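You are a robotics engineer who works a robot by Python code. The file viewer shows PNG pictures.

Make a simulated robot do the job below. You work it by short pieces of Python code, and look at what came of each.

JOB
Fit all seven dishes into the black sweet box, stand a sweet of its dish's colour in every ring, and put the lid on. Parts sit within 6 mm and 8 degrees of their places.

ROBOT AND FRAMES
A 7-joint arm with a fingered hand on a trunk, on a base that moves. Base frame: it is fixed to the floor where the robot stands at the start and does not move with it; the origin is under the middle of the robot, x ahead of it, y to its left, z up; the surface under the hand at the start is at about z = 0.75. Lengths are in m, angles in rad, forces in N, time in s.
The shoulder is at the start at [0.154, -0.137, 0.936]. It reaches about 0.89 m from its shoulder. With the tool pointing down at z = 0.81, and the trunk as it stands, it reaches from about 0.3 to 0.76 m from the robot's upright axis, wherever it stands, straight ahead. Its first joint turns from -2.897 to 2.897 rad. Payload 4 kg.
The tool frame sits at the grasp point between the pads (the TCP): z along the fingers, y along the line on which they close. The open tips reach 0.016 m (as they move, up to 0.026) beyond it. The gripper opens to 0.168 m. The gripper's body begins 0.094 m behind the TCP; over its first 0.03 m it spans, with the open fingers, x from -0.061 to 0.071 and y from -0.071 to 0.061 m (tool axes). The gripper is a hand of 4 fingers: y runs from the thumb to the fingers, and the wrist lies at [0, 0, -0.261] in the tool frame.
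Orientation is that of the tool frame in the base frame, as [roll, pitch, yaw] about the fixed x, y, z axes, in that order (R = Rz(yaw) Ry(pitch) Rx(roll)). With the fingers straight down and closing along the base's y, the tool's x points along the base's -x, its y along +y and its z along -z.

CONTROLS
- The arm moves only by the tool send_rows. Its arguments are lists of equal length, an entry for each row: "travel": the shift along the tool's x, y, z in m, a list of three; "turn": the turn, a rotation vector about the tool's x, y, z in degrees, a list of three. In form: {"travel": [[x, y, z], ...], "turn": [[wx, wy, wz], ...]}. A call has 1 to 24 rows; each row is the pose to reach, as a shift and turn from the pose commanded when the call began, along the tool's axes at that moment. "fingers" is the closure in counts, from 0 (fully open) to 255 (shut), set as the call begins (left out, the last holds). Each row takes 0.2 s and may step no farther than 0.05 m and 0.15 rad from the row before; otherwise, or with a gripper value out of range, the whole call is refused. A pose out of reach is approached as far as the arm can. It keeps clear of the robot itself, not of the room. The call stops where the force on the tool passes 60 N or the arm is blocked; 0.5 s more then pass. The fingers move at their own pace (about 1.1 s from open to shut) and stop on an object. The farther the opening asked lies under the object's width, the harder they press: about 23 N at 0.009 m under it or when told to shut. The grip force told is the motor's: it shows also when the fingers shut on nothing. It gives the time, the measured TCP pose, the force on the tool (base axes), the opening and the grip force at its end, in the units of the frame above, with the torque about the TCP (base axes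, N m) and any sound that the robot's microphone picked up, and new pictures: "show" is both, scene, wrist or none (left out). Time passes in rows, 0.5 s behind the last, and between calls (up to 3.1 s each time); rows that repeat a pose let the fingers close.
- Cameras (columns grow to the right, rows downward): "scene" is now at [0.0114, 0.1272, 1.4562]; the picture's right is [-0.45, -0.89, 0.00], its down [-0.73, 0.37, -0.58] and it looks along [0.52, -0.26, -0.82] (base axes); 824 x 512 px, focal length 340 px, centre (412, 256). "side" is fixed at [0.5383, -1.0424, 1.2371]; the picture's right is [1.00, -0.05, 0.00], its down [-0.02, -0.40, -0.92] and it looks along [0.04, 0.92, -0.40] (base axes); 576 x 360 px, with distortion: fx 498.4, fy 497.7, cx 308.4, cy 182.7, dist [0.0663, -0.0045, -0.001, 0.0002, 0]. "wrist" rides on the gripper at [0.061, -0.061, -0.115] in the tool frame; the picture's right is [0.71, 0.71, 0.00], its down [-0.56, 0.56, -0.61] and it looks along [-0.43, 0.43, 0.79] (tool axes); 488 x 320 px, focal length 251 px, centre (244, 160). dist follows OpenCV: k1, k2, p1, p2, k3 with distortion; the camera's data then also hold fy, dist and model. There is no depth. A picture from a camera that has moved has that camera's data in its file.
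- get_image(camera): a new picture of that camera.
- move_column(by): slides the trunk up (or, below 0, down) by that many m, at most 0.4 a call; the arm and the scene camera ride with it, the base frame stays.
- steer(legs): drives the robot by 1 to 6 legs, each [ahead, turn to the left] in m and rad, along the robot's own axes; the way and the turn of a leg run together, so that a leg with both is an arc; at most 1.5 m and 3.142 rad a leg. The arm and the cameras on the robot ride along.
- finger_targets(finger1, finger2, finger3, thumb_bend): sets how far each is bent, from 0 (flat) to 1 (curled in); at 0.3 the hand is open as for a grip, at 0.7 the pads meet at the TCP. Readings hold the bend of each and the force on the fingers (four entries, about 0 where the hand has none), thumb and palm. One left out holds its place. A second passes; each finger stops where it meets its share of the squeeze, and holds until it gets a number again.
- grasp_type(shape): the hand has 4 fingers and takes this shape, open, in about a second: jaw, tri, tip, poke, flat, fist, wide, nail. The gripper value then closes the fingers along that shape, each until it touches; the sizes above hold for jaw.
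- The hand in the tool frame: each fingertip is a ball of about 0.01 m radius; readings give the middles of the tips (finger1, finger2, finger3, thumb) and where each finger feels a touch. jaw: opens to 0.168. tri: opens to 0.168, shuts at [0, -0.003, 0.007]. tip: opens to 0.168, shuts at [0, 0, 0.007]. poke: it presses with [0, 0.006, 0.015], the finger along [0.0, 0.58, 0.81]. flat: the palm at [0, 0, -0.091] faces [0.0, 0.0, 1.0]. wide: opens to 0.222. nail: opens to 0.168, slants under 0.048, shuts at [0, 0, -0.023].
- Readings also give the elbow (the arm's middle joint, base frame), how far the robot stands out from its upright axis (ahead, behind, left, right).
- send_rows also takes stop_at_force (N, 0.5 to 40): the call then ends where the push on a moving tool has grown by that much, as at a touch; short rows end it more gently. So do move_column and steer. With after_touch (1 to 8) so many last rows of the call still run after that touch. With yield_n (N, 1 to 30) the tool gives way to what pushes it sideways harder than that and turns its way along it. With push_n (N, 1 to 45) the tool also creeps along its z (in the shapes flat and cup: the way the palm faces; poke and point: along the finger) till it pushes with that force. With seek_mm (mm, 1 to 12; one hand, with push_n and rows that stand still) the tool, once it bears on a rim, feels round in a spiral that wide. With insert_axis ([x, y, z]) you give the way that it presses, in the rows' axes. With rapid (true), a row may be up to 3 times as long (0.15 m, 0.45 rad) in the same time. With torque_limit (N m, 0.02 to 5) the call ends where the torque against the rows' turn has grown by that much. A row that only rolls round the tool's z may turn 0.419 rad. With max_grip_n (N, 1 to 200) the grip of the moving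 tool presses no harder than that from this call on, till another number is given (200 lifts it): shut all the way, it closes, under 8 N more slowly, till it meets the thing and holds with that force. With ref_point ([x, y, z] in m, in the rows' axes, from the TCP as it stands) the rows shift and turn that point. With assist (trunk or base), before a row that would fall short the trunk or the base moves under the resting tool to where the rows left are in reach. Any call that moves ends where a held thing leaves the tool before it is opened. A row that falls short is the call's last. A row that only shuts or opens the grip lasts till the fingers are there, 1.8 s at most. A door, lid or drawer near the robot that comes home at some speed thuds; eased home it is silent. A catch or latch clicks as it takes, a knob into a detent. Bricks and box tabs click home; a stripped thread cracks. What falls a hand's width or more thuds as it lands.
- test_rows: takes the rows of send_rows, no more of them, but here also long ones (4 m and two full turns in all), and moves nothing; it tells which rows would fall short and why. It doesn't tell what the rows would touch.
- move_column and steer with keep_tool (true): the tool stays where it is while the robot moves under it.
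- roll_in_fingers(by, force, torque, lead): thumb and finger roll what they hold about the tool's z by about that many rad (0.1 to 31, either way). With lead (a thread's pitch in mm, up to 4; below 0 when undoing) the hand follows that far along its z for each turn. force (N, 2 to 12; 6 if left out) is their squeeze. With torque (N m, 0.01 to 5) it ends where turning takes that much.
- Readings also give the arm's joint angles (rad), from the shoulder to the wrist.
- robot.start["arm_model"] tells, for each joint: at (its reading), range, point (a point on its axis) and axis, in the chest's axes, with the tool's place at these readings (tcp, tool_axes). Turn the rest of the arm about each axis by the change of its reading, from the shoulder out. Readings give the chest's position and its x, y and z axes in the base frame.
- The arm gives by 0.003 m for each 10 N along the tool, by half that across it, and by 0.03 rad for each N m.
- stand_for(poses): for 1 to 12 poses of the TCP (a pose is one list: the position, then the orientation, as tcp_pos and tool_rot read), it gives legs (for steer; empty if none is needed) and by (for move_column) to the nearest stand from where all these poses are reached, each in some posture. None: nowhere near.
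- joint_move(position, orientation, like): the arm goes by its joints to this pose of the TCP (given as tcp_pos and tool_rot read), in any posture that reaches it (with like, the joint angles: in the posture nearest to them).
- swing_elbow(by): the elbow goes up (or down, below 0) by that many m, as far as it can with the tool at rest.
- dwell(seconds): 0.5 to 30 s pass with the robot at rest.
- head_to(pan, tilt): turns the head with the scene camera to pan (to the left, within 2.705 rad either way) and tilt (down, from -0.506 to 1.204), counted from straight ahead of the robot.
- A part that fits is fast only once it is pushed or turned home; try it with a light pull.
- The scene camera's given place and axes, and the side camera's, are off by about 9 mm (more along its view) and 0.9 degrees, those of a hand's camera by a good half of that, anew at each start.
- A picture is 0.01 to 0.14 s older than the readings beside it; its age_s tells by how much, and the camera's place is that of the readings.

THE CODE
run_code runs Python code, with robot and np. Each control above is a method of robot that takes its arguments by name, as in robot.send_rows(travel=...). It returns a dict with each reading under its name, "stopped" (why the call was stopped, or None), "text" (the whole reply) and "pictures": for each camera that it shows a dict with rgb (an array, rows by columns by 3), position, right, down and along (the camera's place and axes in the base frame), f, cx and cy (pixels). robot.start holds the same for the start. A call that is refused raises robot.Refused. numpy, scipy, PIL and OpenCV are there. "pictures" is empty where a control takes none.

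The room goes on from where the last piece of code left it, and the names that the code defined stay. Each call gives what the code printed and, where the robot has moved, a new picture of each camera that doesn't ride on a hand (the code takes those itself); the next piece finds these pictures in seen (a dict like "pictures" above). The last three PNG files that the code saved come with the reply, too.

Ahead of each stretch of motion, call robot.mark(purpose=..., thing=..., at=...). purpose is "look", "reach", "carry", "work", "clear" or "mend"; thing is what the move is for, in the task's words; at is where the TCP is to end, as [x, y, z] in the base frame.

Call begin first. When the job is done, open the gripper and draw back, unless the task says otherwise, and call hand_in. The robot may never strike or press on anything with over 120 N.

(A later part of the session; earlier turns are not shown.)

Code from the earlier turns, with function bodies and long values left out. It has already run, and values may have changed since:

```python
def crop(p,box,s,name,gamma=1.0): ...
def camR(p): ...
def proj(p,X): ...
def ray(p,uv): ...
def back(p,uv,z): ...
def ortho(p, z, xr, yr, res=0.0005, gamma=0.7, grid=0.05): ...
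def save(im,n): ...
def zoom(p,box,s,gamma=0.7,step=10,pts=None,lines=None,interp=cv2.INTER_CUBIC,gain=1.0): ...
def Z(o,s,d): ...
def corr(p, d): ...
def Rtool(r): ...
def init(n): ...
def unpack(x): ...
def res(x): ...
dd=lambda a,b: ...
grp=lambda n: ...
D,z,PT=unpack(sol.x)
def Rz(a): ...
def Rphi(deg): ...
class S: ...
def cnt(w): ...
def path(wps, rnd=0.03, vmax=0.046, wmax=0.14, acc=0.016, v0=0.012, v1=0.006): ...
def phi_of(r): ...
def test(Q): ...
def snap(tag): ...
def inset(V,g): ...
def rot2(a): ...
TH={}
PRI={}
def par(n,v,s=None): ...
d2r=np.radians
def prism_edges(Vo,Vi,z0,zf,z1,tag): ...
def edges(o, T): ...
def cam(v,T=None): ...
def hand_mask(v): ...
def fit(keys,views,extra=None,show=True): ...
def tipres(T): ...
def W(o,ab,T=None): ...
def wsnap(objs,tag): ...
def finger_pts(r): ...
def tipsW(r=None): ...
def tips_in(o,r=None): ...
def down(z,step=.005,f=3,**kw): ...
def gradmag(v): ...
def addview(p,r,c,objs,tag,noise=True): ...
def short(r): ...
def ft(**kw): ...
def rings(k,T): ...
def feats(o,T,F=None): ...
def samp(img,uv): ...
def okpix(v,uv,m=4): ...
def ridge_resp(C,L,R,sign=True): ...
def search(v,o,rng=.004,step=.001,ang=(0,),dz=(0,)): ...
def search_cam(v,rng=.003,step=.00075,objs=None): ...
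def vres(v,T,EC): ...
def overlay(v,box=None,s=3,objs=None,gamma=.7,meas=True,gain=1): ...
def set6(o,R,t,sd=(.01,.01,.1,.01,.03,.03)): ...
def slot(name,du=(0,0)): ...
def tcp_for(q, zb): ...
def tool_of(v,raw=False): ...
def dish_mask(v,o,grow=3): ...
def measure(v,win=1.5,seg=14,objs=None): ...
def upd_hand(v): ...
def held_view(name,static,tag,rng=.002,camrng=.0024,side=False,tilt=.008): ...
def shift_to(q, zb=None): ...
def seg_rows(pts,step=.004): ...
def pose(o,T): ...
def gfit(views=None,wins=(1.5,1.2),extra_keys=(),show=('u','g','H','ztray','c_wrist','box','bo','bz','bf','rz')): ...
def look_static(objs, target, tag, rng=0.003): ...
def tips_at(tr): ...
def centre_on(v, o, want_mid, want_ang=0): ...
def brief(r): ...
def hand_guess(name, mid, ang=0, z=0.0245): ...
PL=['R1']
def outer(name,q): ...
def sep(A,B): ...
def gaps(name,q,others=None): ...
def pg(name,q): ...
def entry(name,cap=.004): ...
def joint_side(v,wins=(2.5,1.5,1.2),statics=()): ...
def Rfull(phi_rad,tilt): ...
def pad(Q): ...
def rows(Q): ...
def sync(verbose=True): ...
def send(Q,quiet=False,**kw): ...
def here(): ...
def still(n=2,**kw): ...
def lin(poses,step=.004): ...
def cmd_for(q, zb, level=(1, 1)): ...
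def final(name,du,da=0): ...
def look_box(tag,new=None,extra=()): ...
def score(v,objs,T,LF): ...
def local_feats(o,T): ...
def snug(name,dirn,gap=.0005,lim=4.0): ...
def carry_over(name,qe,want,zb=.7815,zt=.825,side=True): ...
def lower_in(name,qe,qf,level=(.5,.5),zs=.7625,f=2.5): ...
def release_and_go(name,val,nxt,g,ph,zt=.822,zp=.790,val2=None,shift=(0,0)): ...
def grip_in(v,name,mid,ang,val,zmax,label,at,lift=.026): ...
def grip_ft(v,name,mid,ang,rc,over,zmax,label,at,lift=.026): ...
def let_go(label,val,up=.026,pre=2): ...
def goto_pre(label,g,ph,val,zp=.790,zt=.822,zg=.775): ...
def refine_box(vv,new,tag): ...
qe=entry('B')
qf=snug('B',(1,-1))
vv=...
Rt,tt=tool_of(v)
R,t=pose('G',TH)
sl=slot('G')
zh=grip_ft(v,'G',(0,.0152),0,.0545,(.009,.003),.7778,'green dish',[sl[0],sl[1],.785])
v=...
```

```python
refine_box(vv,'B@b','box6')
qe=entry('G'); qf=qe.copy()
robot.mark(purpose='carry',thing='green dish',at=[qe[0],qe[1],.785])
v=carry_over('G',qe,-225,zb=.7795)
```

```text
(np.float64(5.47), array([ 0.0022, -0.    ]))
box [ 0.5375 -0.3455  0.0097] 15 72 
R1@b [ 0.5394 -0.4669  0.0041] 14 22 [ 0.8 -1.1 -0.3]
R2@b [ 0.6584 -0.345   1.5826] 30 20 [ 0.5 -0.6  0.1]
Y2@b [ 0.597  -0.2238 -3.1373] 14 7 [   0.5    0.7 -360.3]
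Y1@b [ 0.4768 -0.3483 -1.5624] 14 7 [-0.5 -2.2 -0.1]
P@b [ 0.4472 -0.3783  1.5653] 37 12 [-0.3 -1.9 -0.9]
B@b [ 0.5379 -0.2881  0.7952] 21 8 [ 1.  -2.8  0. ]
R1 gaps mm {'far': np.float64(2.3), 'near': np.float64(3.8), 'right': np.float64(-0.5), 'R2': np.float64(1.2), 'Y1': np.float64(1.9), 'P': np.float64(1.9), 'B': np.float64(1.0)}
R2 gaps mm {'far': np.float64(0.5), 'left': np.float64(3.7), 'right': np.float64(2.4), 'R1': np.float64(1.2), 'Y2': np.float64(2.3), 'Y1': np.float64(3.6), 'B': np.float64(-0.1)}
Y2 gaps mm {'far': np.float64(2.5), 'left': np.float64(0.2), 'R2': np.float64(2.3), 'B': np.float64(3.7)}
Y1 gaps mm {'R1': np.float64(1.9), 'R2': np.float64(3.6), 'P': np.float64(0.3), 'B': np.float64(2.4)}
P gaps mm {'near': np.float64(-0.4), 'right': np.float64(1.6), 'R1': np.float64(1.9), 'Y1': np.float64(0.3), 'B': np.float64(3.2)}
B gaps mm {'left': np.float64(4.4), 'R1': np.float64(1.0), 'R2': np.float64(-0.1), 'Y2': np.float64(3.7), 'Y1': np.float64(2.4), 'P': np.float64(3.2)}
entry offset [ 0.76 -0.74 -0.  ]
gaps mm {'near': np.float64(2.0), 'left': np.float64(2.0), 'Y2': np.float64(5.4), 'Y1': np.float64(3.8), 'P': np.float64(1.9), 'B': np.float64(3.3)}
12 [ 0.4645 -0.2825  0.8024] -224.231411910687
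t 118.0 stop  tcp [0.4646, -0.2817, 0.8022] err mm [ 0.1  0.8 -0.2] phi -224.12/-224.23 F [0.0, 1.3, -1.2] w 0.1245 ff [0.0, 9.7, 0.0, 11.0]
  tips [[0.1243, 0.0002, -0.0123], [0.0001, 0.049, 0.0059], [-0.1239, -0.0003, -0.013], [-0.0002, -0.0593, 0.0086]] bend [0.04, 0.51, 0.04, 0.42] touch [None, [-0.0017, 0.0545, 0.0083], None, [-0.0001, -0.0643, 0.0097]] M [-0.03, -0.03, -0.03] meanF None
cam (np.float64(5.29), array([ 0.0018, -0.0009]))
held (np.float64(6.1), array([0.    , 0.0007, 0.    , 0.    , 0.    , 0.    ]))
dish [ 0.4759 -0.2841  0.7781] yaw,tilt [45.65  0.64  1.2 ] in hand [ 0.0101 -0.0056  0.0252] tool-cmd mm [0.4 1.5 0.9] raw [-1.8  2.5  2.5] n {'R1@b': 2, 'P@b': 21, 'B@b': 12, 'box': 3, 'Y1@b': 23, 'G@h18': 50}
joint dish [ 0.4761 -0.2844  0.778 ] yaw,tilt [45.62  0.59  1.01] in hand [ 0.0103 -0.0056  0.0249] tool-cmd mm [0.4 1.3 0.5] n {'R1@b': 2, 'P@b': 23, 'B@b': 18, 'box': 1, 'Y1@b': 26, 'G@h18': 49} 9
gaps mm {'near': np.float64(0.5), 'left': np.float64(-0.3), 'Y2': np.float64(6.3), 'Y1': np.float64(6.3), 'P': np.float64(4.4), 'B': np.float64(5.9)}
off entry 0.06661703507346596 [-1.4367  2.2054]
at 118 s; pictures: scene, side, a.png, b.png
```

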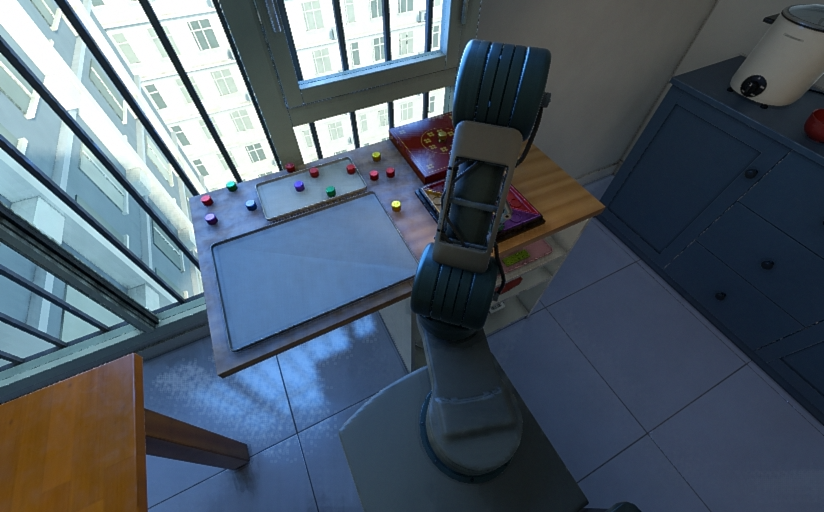

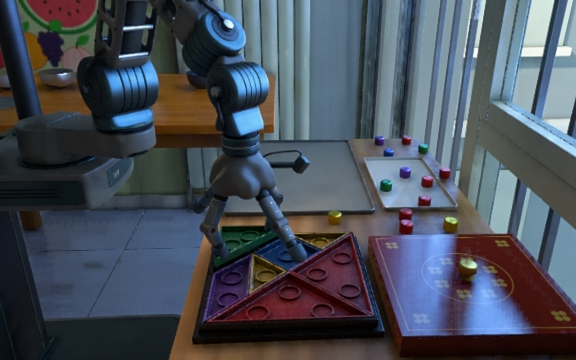

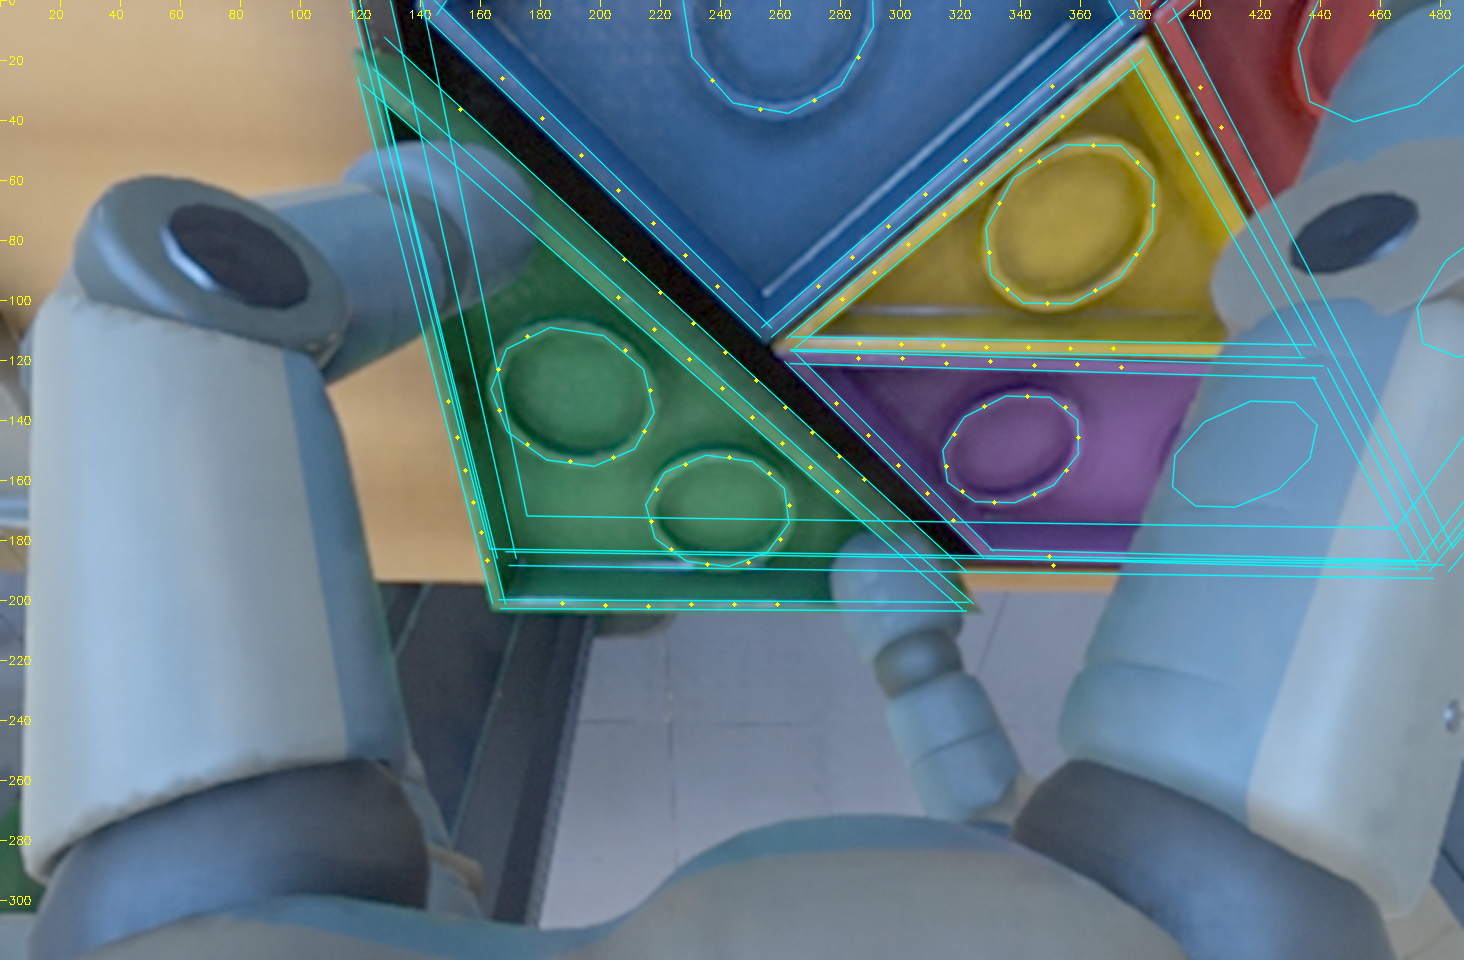

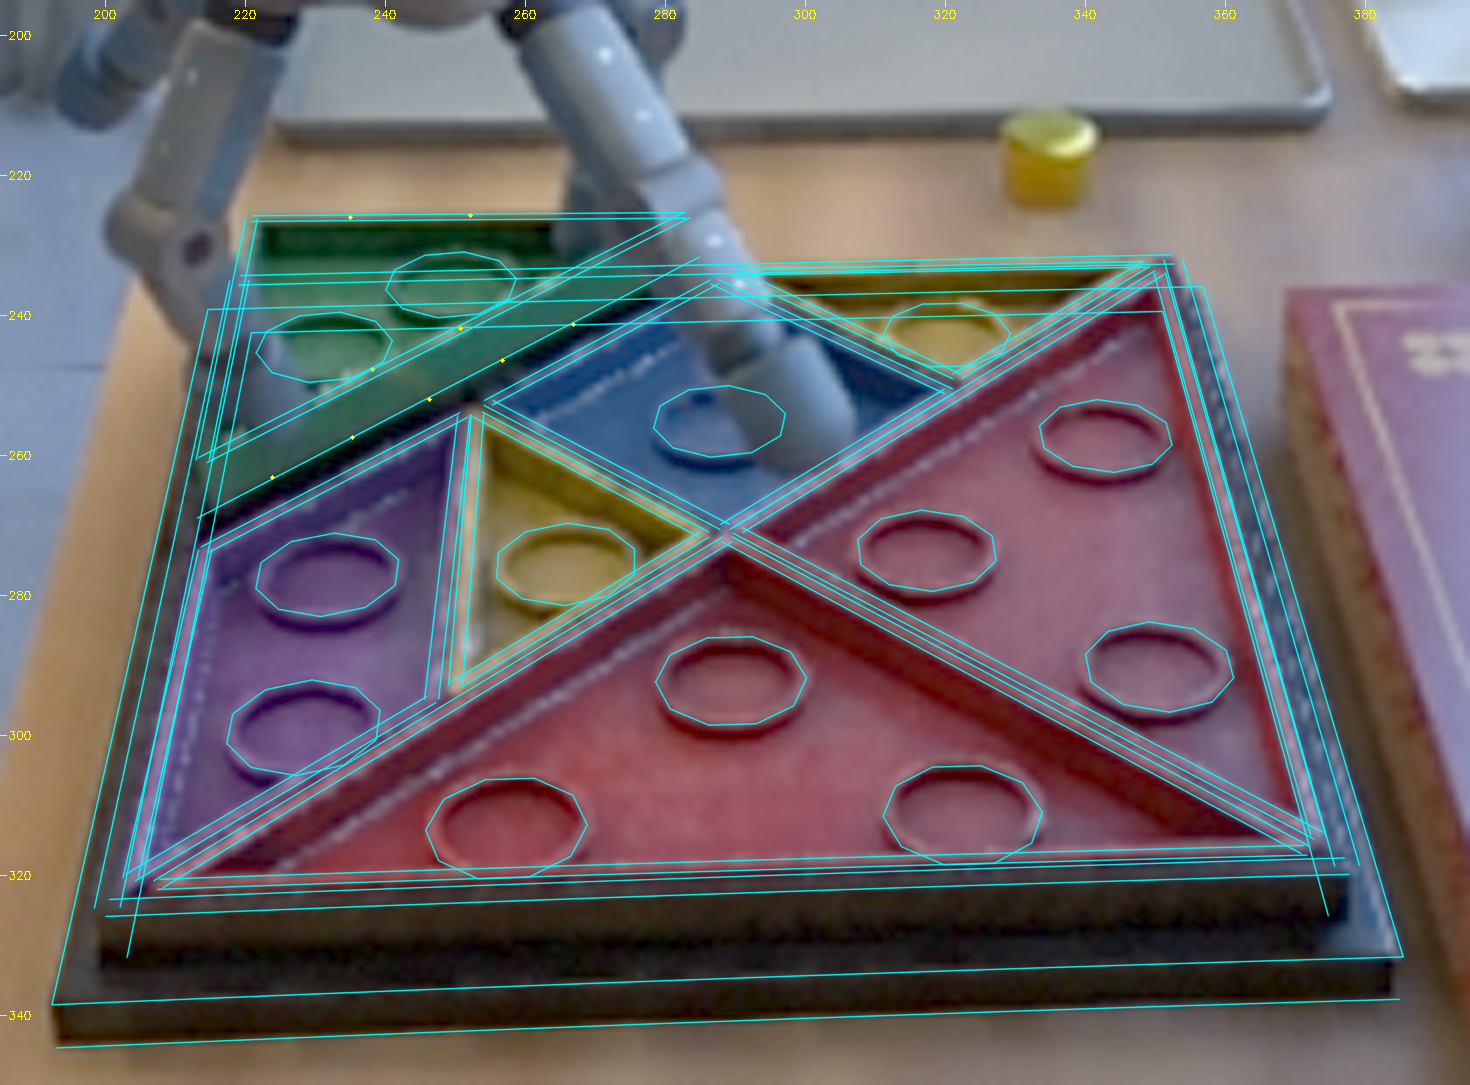

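```python
o=v['held']
def zcon(T):
    c0=corr(v['p'],T['c_wrist']); 
    tz=tool_of(v)[1][2]
    return np.array([(tz-T[o][3]-.0240)/.0002])
for wn in (1.5,1.2): measure(v,wn); fit([v['n'],o],[v],extra=zcon,show=False)
upd_hand(v); print(S.cur,S.ht,np.degrees(S.cur[[2,4,5]])); pg('G',S.cur[:3])
v=lower_in('G',qe,qe)
```

```text
[ 0.4766 -0.2846  0.7967  0.7788  0.0034  0.0131] [ 0.0107 -0.0058  0.0241] [45.6487  0.1972  0.7508]
gaps mm {'near': np.float64(1.0), 'left': np.float64(-0.2), 'Y2': np.float64(5.8), 'Y1': np.float64(5.8), 'P': np.float64(3.8), 'B': np.float64(5.4)}
t 120.4 stop stopped in row 9: the force on the tool changed by as much a tcp [0.4654, -0.284, 0.7861] err mm [0.3 0.1 1.1] phi -224.00/-224.33 F [-0.5, -0.1, 0.5] w 0.1245 ff [0.0, 9.8, 0.1, 12.4]
  tips [[0.1243, 0.0002, -0.0123], [0.0001, 0.049, 0.0059], [-0.1239, -0.0003, -0.013], [-0.0002, -0.0593, 0.0086]] bend [0.04, 0.51, 0.04, 0.42] touch [None, [-0.0006, 0.0543, 0.0081], None, [0.0004, -0.0644, 0.0104]] M [0.03, -0.05, 0.0] meanF None
cam (np.float64(6.8), array([0.0018, 0.0004]))
held (np.float64(7.48), array([0., 0., 0., 0., 0., 0.]))
dish [ 0.4781 -0.2887  0.7632] yaw,tilt [45.15 -0.24 -0.96] in hand [ 0.0122 -0.0063  0.0213] tool-cmd mm [-0.4 -0.5 -0.7] raw [-2.3 -0.7  0.1] n {'R1@b': 1, 'P@b': 18, 'G@h19': 50, 'B@b': 13, 'box': 5, 'Y1@b': 26}
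gaps mm {'near': np.float64(2.2), 'left': np.float64(3.6), 'Y2': np.float64(5.7), 'Y1': np.float64(1.9), 'P': np.float64(0.6), 'B': np.float64(0.9)}
off final mm [ 0.6 -2.1]
at 120 s; pictures: scene, side, a.png, b.png
```

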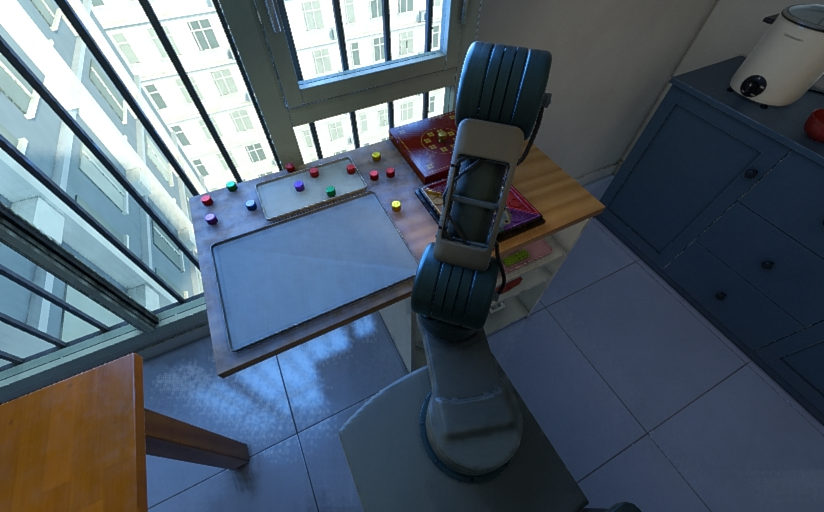

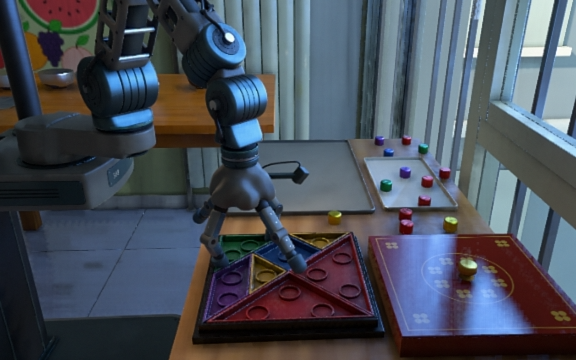

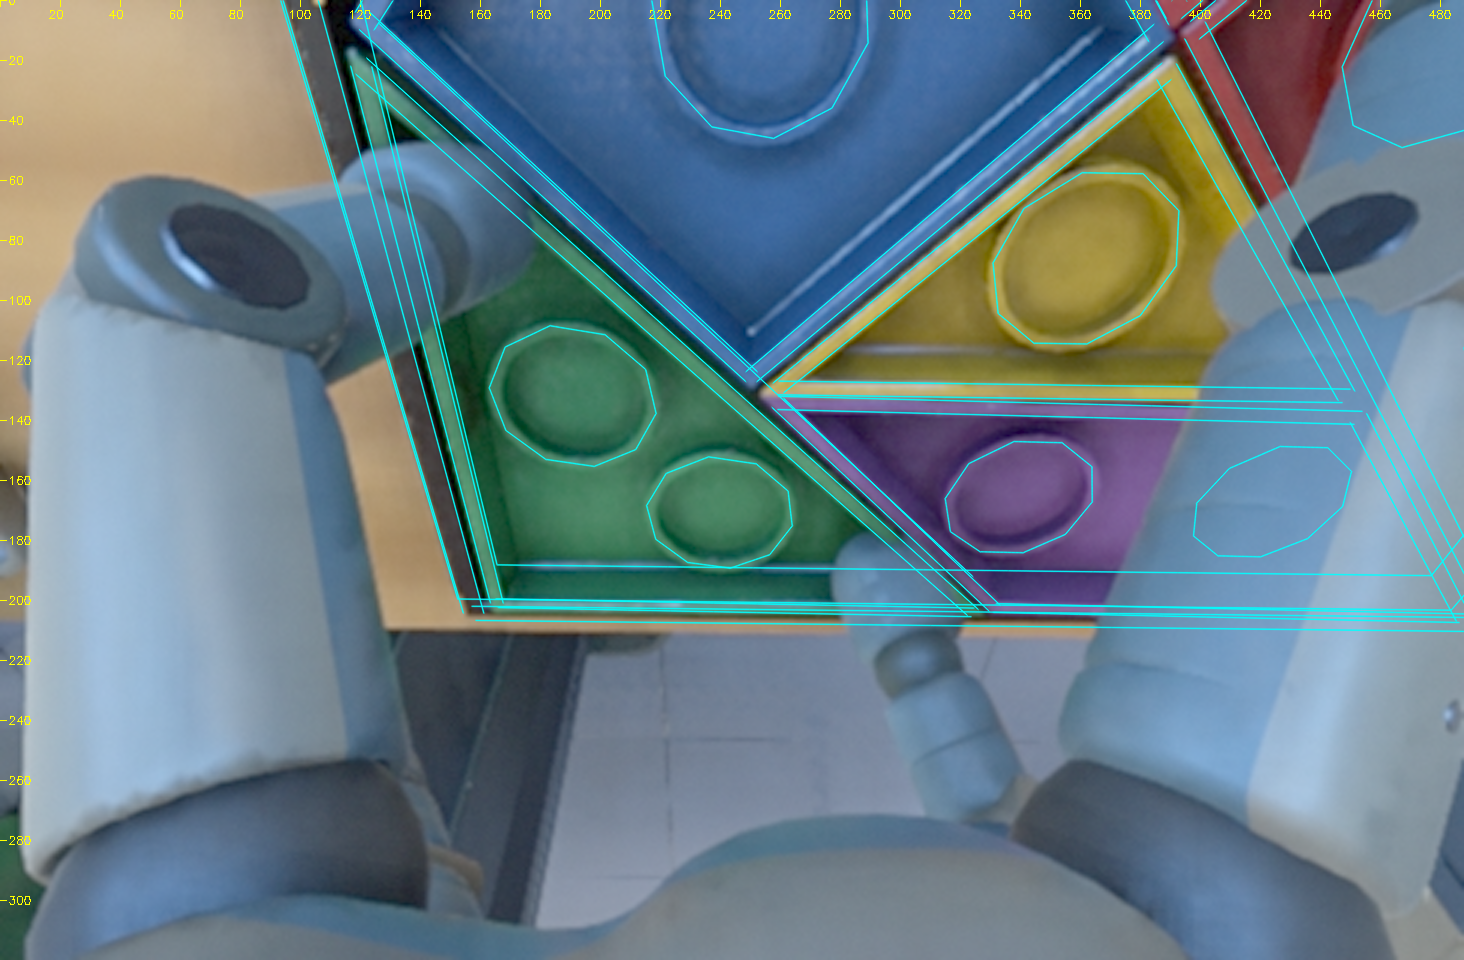

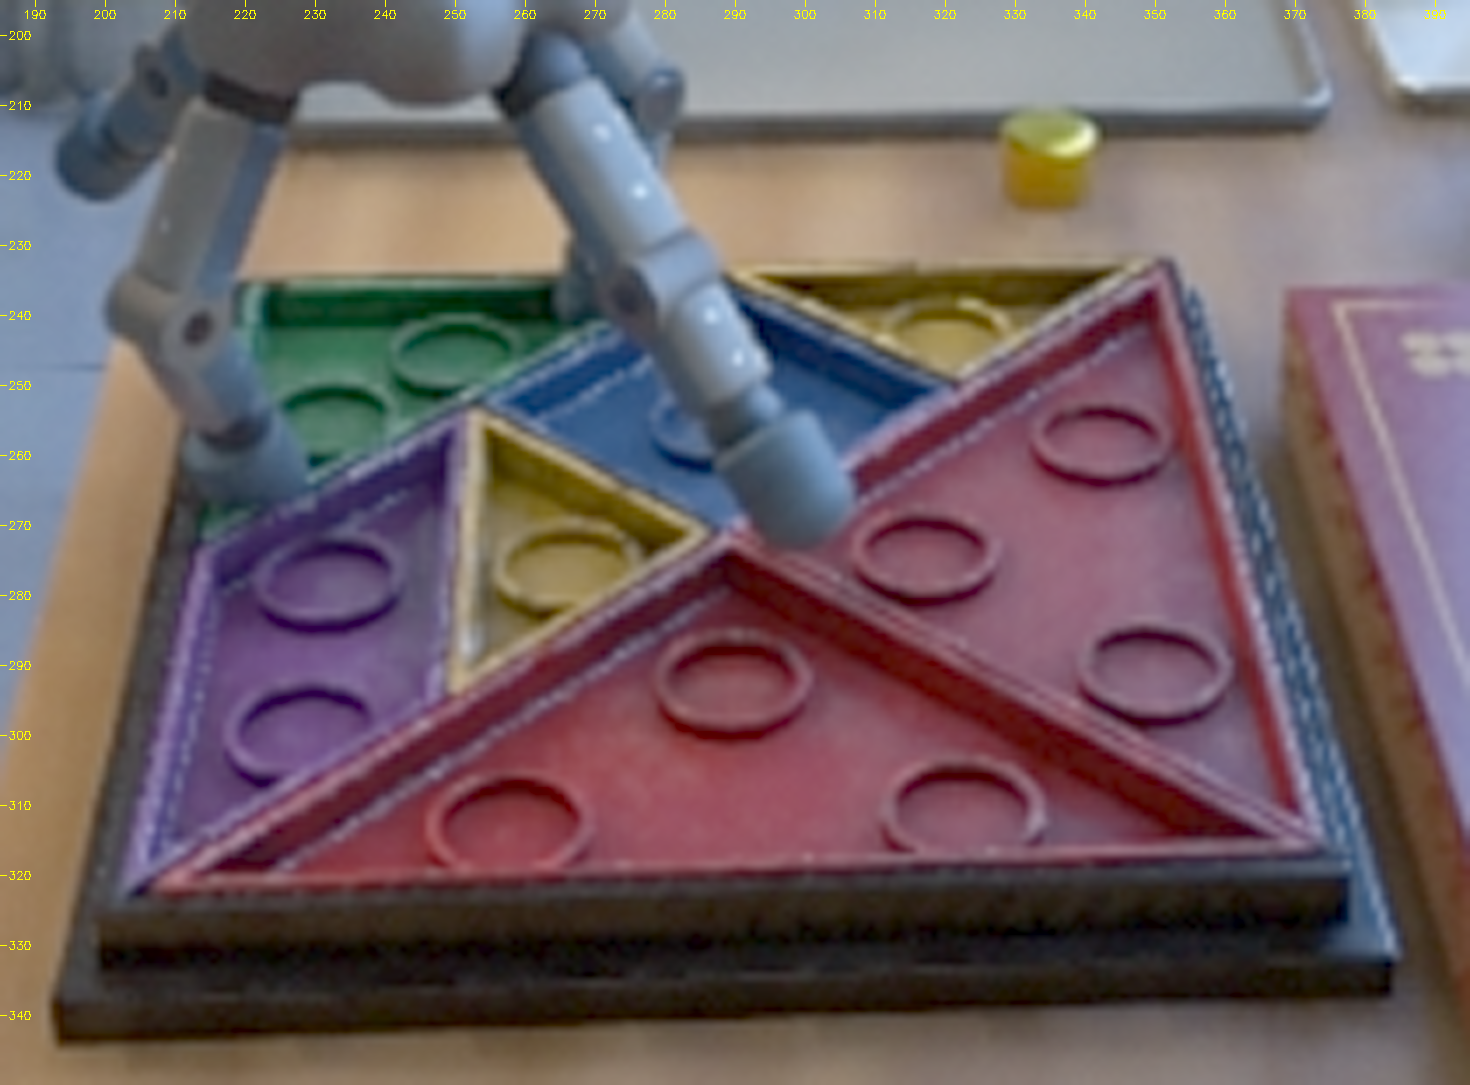

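```python
par('G@b',qe,[.002,.002,.02]); PL.append('G')
if let_go('green dish',153,up=.030):
    vv=wsnap(['box']+[o+'@b' for o in PL],'G left')
    vs=refine_box(vv,'G@b','box7')
    save(overlay(vv,gamma=.55),'a.png'); save(overlay(vs,(185,195,395,350),7,gamma=.55,meas=False),'b.png')
sc=robot.get_image(camera='scene')['pictures']['scene']; sd=robot.get_image(camera='side')['pictures']['side']
print(PT.keys())
```

```text
t 122.0 stop  tcp [0.465, -0.284, 0.815] err mm [-0.1  0.1 -0. ] phi -224.12/-224.33 F [0.2, -0.5, 0.5] w 0.0681 ff [0.1, 0.0, 0.1, 0.0]
  tips [[0.1243, 0.0002, -0.0123], [0.0001, 0.0427, 0.006], [-0.1239, -0.0003, -0.013], [-0.0001, -0.0431, 0.0061]] bend [0.05, 0.54, 0.05, 0.54] touch None M [0.0, -0.02, 0.06] meanF None
(np.float64(6.36), array([ 0.0007, -0.0008]))
box [ 0.5378 -0.3454  0.0066] 10 65 
R1@b [ 0.5392 -0.4666  0.0054] 6 22 [ 0.5 -0.9 -0.1]
R2@b [ 0.6583 -0.3446  1.5829] 0 20 [ 0.1 -0.   0.3]
Y2@b [ 0.597  -0.2236 -3.1373] 0 5 [  -0.3    1.  -360.2]
Y1@b [ 0.4769 -0.3481 -1.5629] 28 7 [-0.8 -2.3  0.1]
P@b [ 0.4474 -0.3784  1.5665] 26 12 [-0.3 -2.3 -0.6]
B@b [ 0.5376 -0.2878  0.7959] 18 5 [ 0.2 -2.6  0.2]
G@b [ 0.4778 -0.2888  0.7976] 36 6 [ 0.6 -3.2  0.3]
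R1 gaps mm {'far': np.float64(2.5), 'near': np.float64(3.6), 'right': np.float64(0.2), 'R2': np.float64(1.5), 'Y1': np.float64(1.6), 'P': np.float64(1.3), 'B': np.float64(0.9)}
R2 gaps mm {'far': np.float64(0.5), 'left': np.float64(3.1), 'right': np.float64(3.0), 'R1': np.float64(1.5), 'Y2': np.float64(2.1), 'Y1': np.float64(3.5), 'B': np.float64(0.1)}
Y2 gaps mm {'far': np.float64(3.3), 'left': np.float64(0.1), 'R2': np.float64(2.1), 'B': np.float64(3.7), 'G': np.float64(6.0)}
Y1 gaps mm {'R1': np.float64(1.6), 'R2': np.float64(3.5), 'P': np.float64(0.3), 'B': np.float64(2.1), 'G': np.float64(1.9)}
P gaps mm {'near': np.float64(-0.1), 'right': np.float64(1.0), 'R1': np.float64(1.3), 'Y1': np.float64(0.3), 'B': np.float64(3.1), 'G': np.float64(0.1)}
B gaps mm {'left': np.float64(4.3), 'R1': np.float64(0.9), 'R2': np.float64(0.1), 'Y2': np.float64(3.7), 'Y1': np.float64(2.1), 'P': np.float64(3.1), 'G': np.float64(1.2)}
G gaps mm {'near': np.float64(1.5), 'left': np.float64(4.1), 'Y2': np.float64(6.0), 'Y1': np.float64(1.9), 'P': np.float64(0.1), 'B': np.float64(1.2)}
dict_keys(['B0', 'B1', 'B2', 'B3', 'F0', 'F0b', 'F1', 'F1b', 'F2', 'F3', 'F3b', 'Ga', 'Gb', 'Gc', 'L0', 'L1', 'L3', 'L3b', 'P0', 'P1', 'P2', 'P3', 'R1a', 'R1b', 'R1c', 'R2a', 'R2b', 'R2c', 'X0', 'X1', 'X2', 'X3', 'Y1a', 'Y1b', 'Y1c', 'Y2a', 'Y2b', 'Y2c', 'knob', 'sB', 'sG1', 'sG2', 'sP1', 'sP2', 'sR1', 'sR2', 'sR3', 'sR4', 'sR5', 'sR6', 'sY1', 'sY2', 't1', 't2', 't3', 't4'])
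at 122 s; pictures: scene, side, a.png, b.png
```

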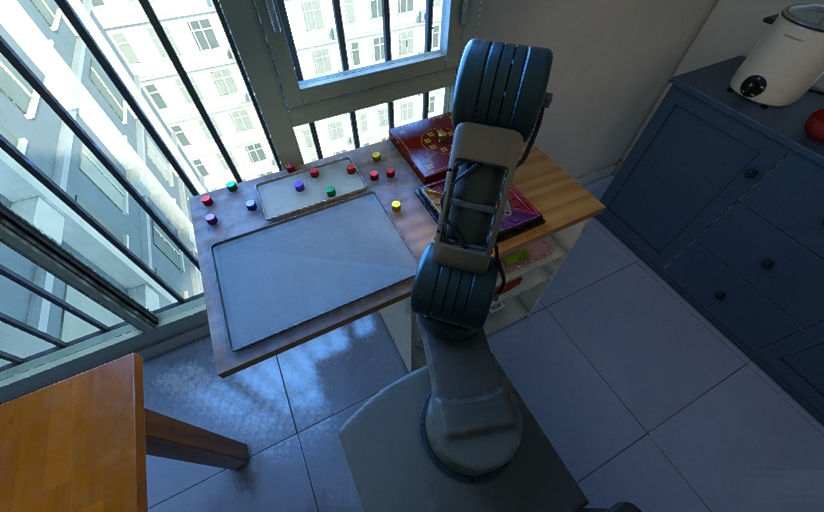

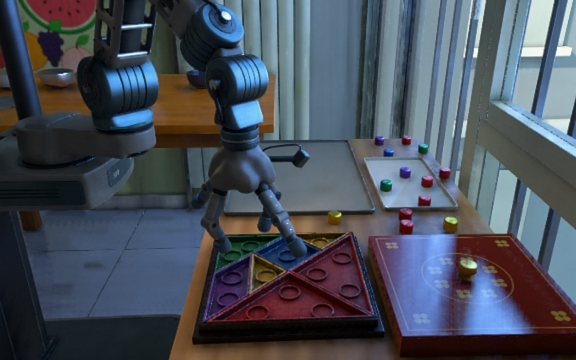

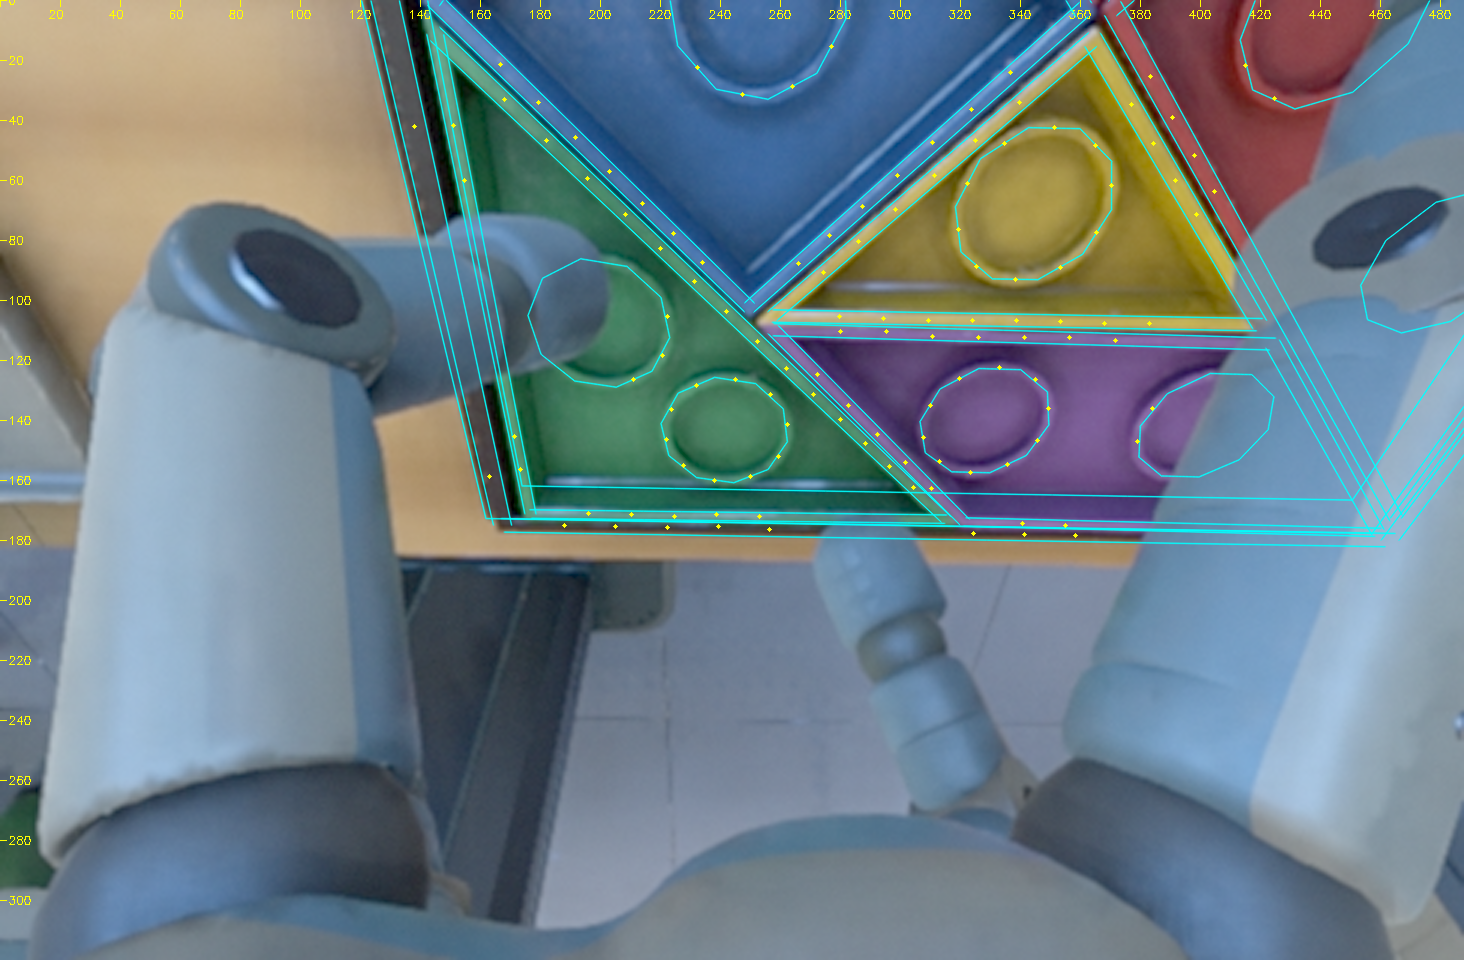

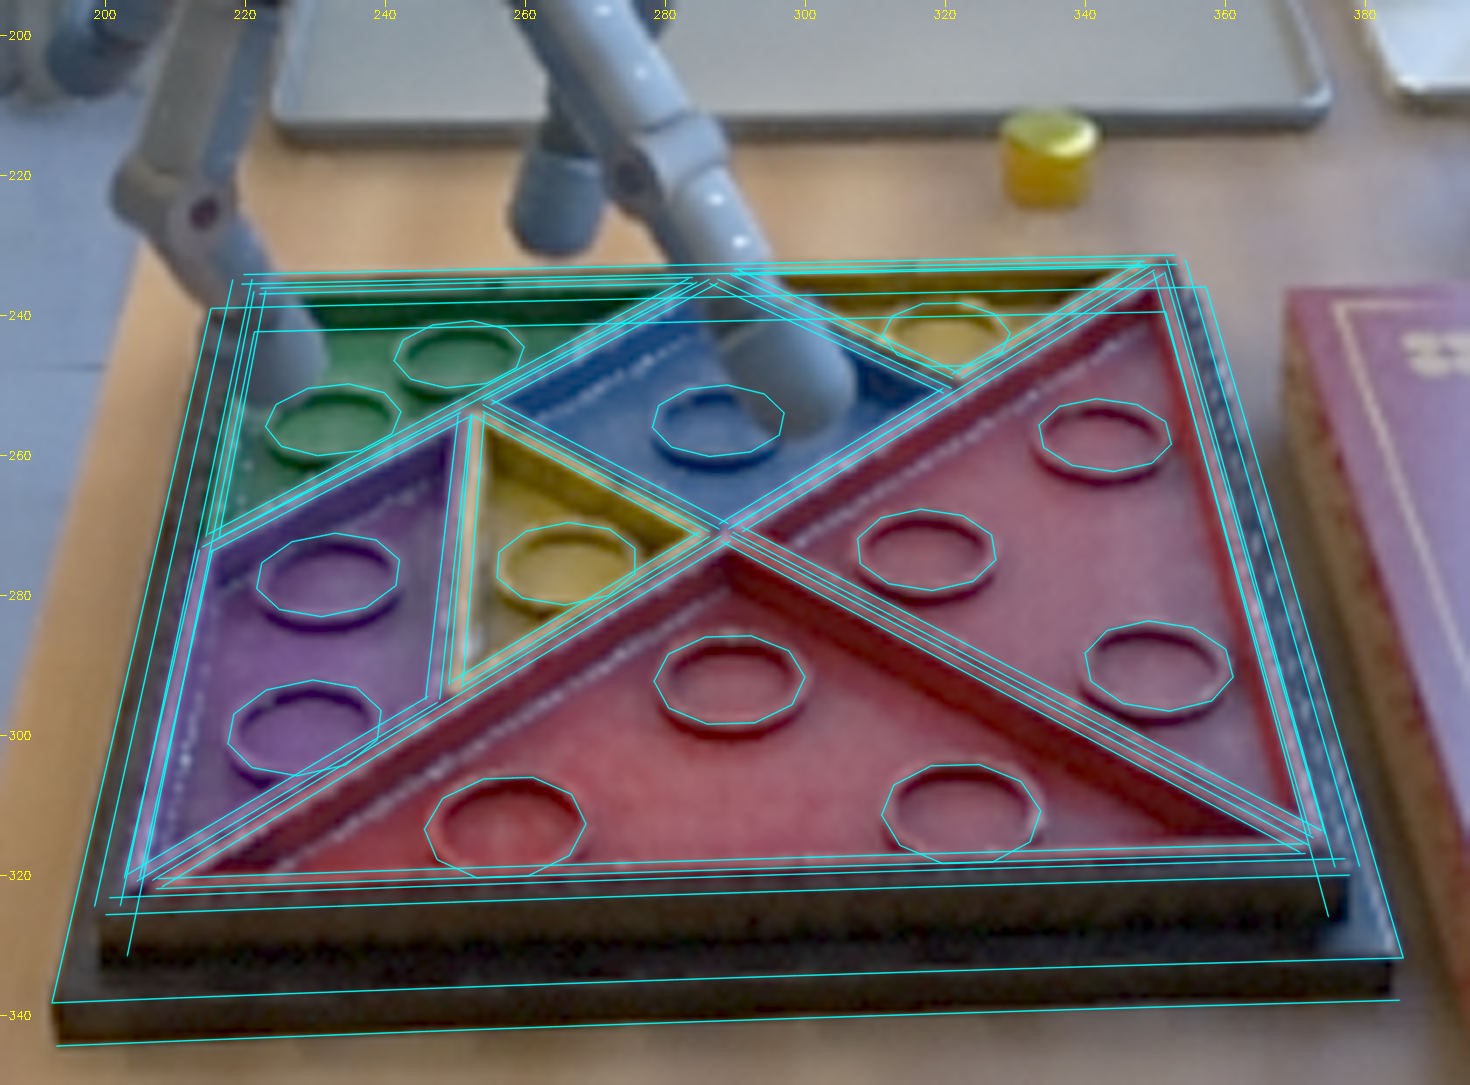

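```python
SC=corr(sc,TH['c_scene']); SD=corr(sd,TH['c_side'])
save(zoom(SC,(170,0,500,240),4,.55,20),'a.png')
save(zoom(SD,(340,0,576,300),4,.6,20),'b.png')
save(zoom(SC,(120,260,640,512),3,.45,20),'c.png')
print(TH['c_scene'],TH['c_side'],TH['c_wrist'])
```

```text
[-0.0007  0.0029  0.0022  0.0105  0.002  -0.0076] [-0.0068 -0.0009  0.0134 -0.0048  0.0051 -0.0075] [ 0.0007 -0.0018  0.0007  0.0042 -0.0005 -0.0103]
at 122 s; pictures: a.png, b.png, c.png
```

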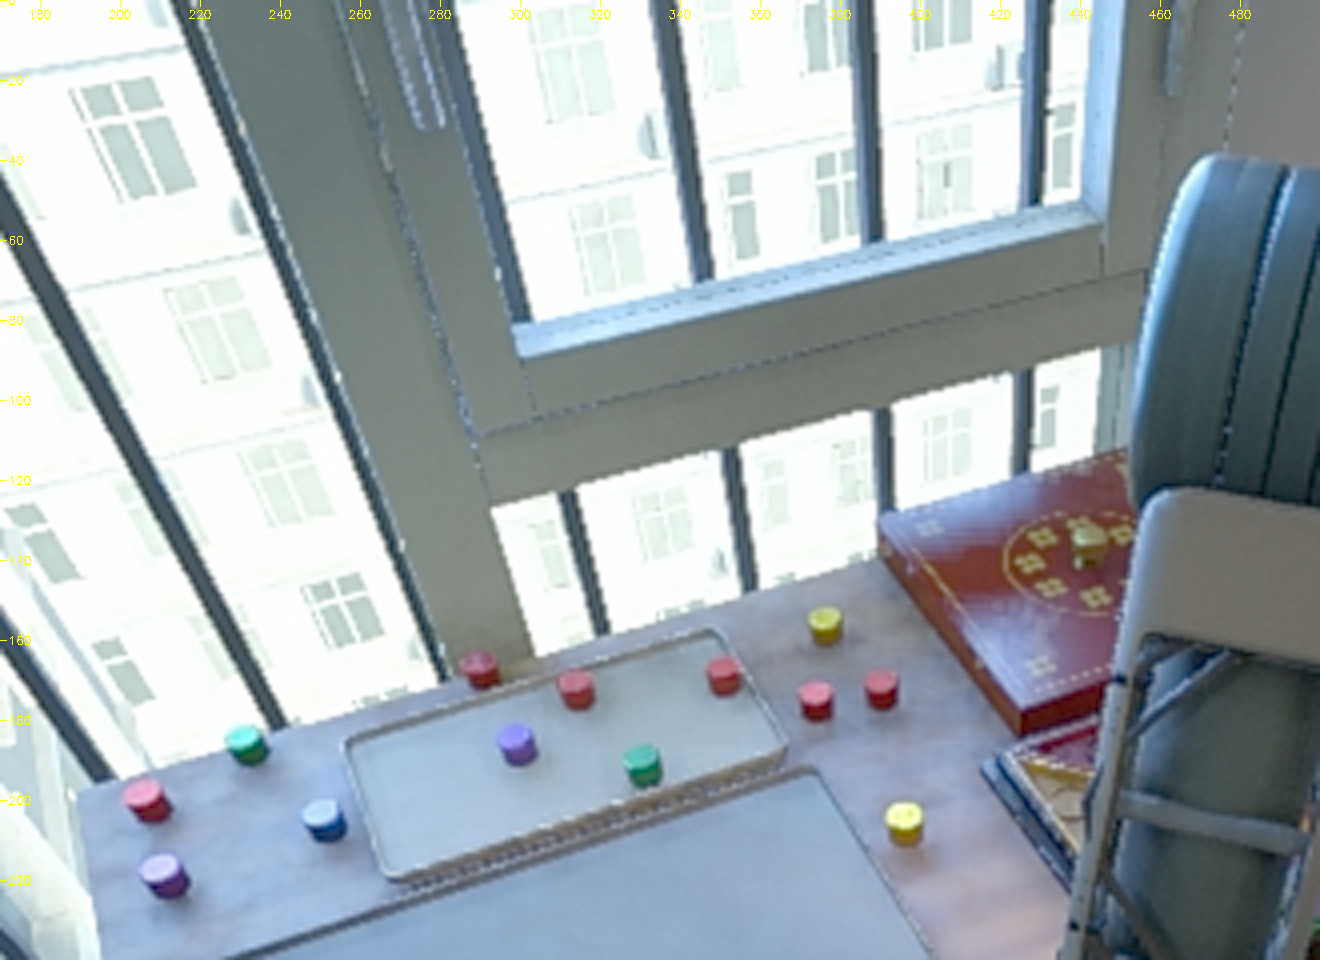

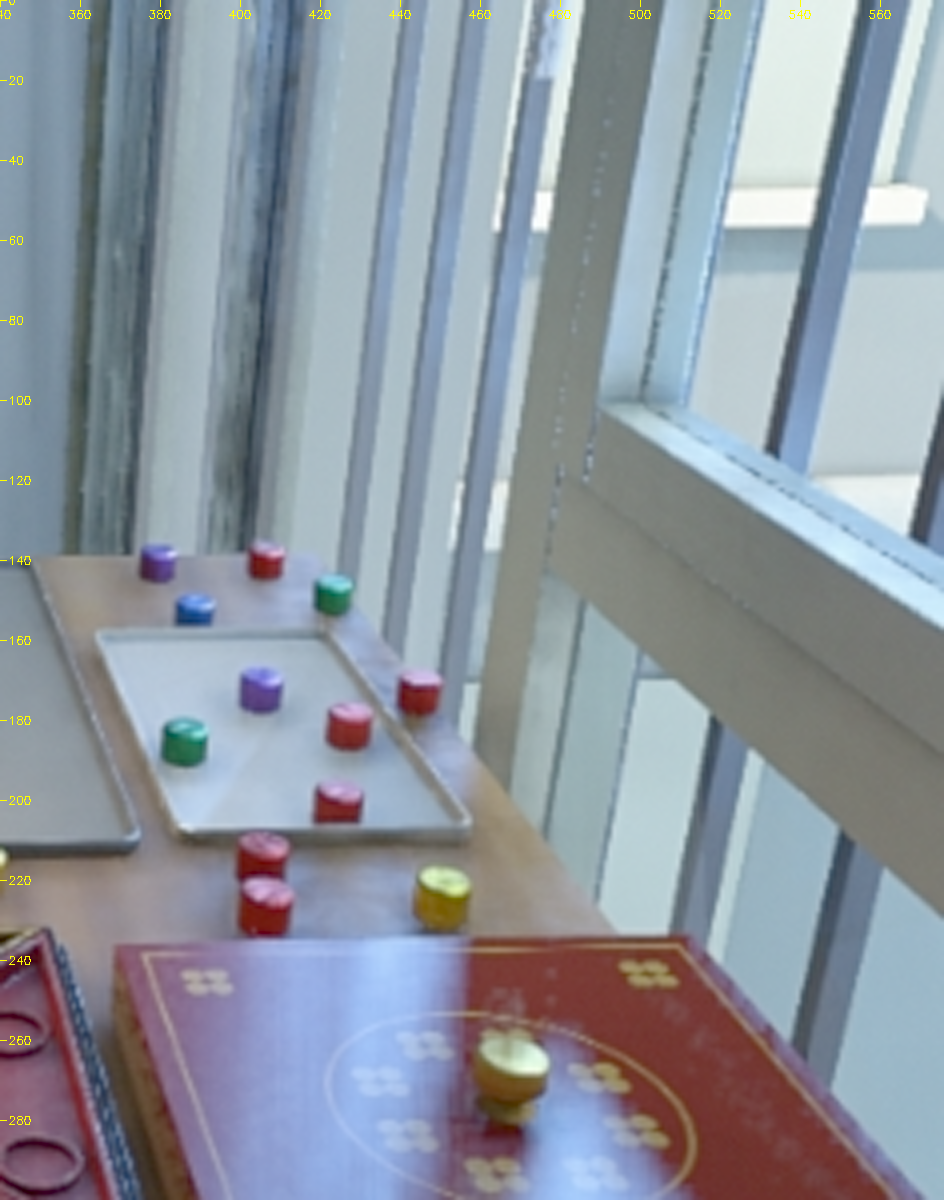

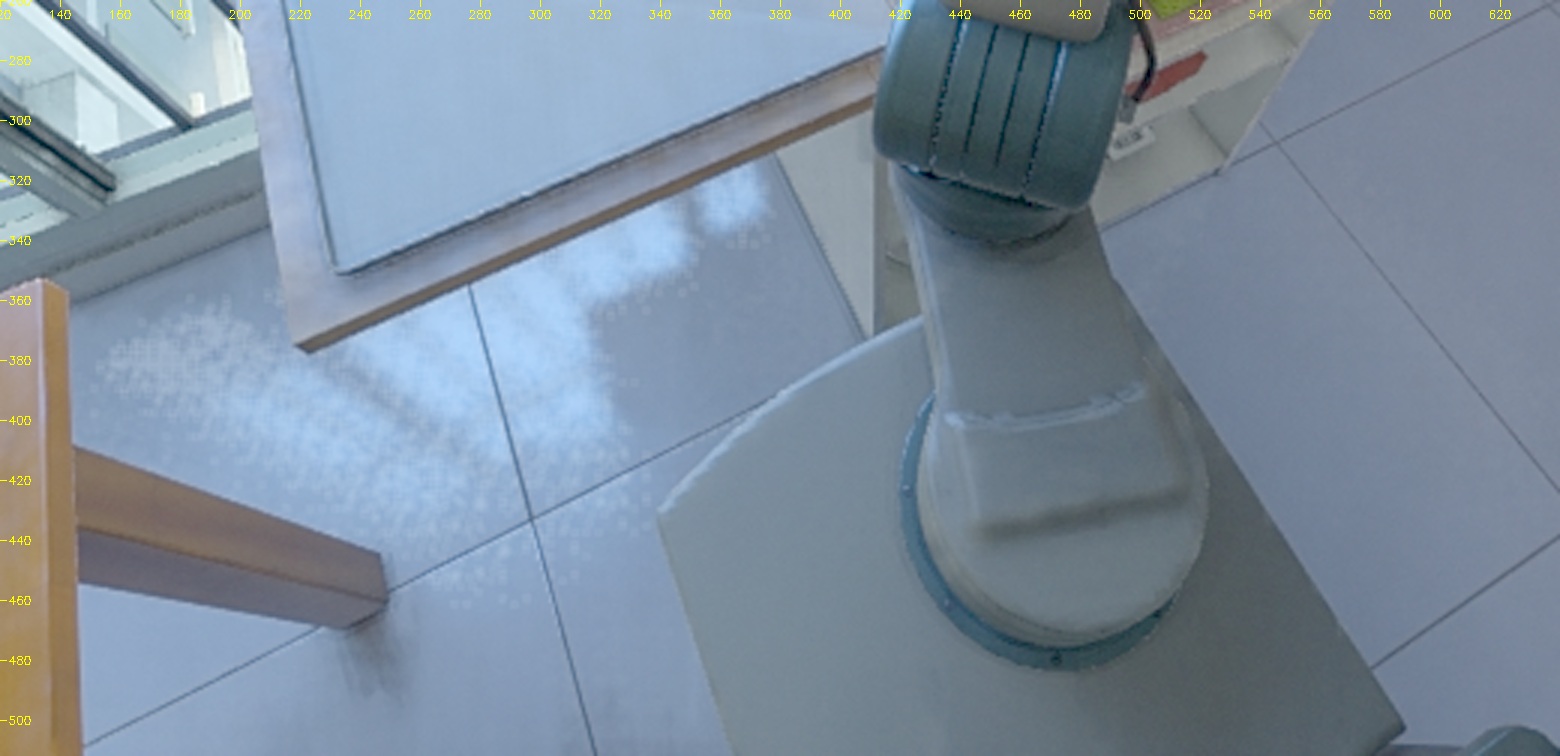

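```python
def tri(obs):
    A=np.zeros((3,3)); b=np.zeros(3)
    for c,uv in obs:
        d=ray(c,uv)[0]; M=np.eye(3)-np.outer(d,d); A+=M; b+=M@c['position']
    X=np.linalg.solve(A,b); return X,[np.round(proj(c,X)[0]-uv,1).tolist() for c,uv in obs]
for n,a,b in [('sash in',(300.5,89),(489.5,101.5)),('sash out',(288.5,108.5),(486,120.5)),('beam bot',(292.5,126),(477.5,141.5)),('handle',(277,31.5),(475,19))]:
    print(n,*tri([(SC,a),(SD,b)]))
def onx(c,uv,x):
    d=ray(c,uv); o=np.array(c['position']); return o+d*((x-o[0])/d[:,0])[:,None]
print(onx(SC,[(283,168),(252,85),(225,10),(303,163),(445,56),(458,67)],.99))
print(onx(SD,[(459,185),(482,10)],.99))
print('floor: cabinet side',back(SC,[(378.5,311),(407,372)],0),'cab front',back(SC,[(487,337),(527,317)],0))
print('sill',back(SC,[(145,361),(210,337)],0),'leg',back(SC,[(248,459),(235,469),(247,444)],0))
print('wood table corner',back(SC,[(135,353)],.75), 'table corners',back(SC,[(218.5,375.5),(189.5,197)],.75))
print(robot.start['arm_model'])
print(S.last['chest position'])
```

```text
sash in [ 0.9692 -0.0085  0.9637] [[0.2, 0.5], [0.3, -0.5]]
sash out [0.9875 0.0361 0.9085] [[0.2, 0.4], [0.3, -0.4]]
beam bot [0.9783 0.0407 0.8582] [[0.3, 0.7], [0.5, -0.7]]
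handle [0.9216 0.0166 1.1256] [[0.1, 0.2], [0.1, -0.2]]
[[ 0.99    0.109   0.7196]
 [ 0.99    0.1081  0.9926]
 [ 0.99    0.1054  1.1599]
 [ 0.99    0.043   0.7166]
 [ 0.99   -0.4778  0.9538]
 [ 0.99   -0.5318  0.9092]]
[[0.99   0.1446 0.7004]
 [0.99   0.1658 1.1291]]
floor: cabinet side [[ 0.7327 -0.0629  0.    ]
 [ 0.4163 -0.0591  0.    ]] cab front [[ 0.3971 -0.451   0.    ]
 [ 0.3969 -0.6748  0.    ]]
sill [[0.9567 0.9298 0.    ]
 [0.9477 0.6659 0.    ]] leg [[0.3902 0.6036 0.    ]
 [0.3791 0.6516 0.    ]
 [0.4415 0.5976 0.    ]]
wood table corner [[0.4964 0.5344 0.75  ]] table corners [[0.37   0.3839 0.75  ]
 [0.9406 0.385  0.75  ]]
{'at': [0.97215, -1.08228, -0.3002, 2.05303, -0.00035, 1.38876, -1.46032], 'range': [[-2.86234, 2.86234], [-2.35619, 2.35619], [-1.46608, 2.05949], [0.03491, 2.56563], [-1.46608, 1.46608], [-2.00713, 2.00713], [-3.00197, 3.00197]], 'point': [[0.06, 0.0, -0.1597], [0.1536, -0.1371, -0.0797], [0.1536, -0.1371, 0.0001], [0.1106, -0.1419, 0.2612], [0.3239, -0.1183, 0.2583], [0.3971, -0.1101, 0.2447], [0.3971, -0.1101, 0.1747]], 'axis': [[0.0, 0.0, -1.0], [0.0, 0.0, -1.0], [-0.11, 0.9939, 0.0], [-0.11, 0.9939, 0.0], [-0.1801, -0.0199, -0.9835], [-0.1104, 0.9939, 0.0001], [-0.0001, 0.0001, -1.0]], 'slides': [False, False, False, False, False, False, False], 'tcp': [0.397, -0.1101, -0.0161], 'tool_axes': [[-1.0, -0.0001, 0.0001], [-0.0001, 1.0, 0.0001], [-0.0001, 0.0001, -1.0]]}
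[-0.0004, 0.001, 1.0159]
at 122 s; pictures: none, as the robot has not moved
```

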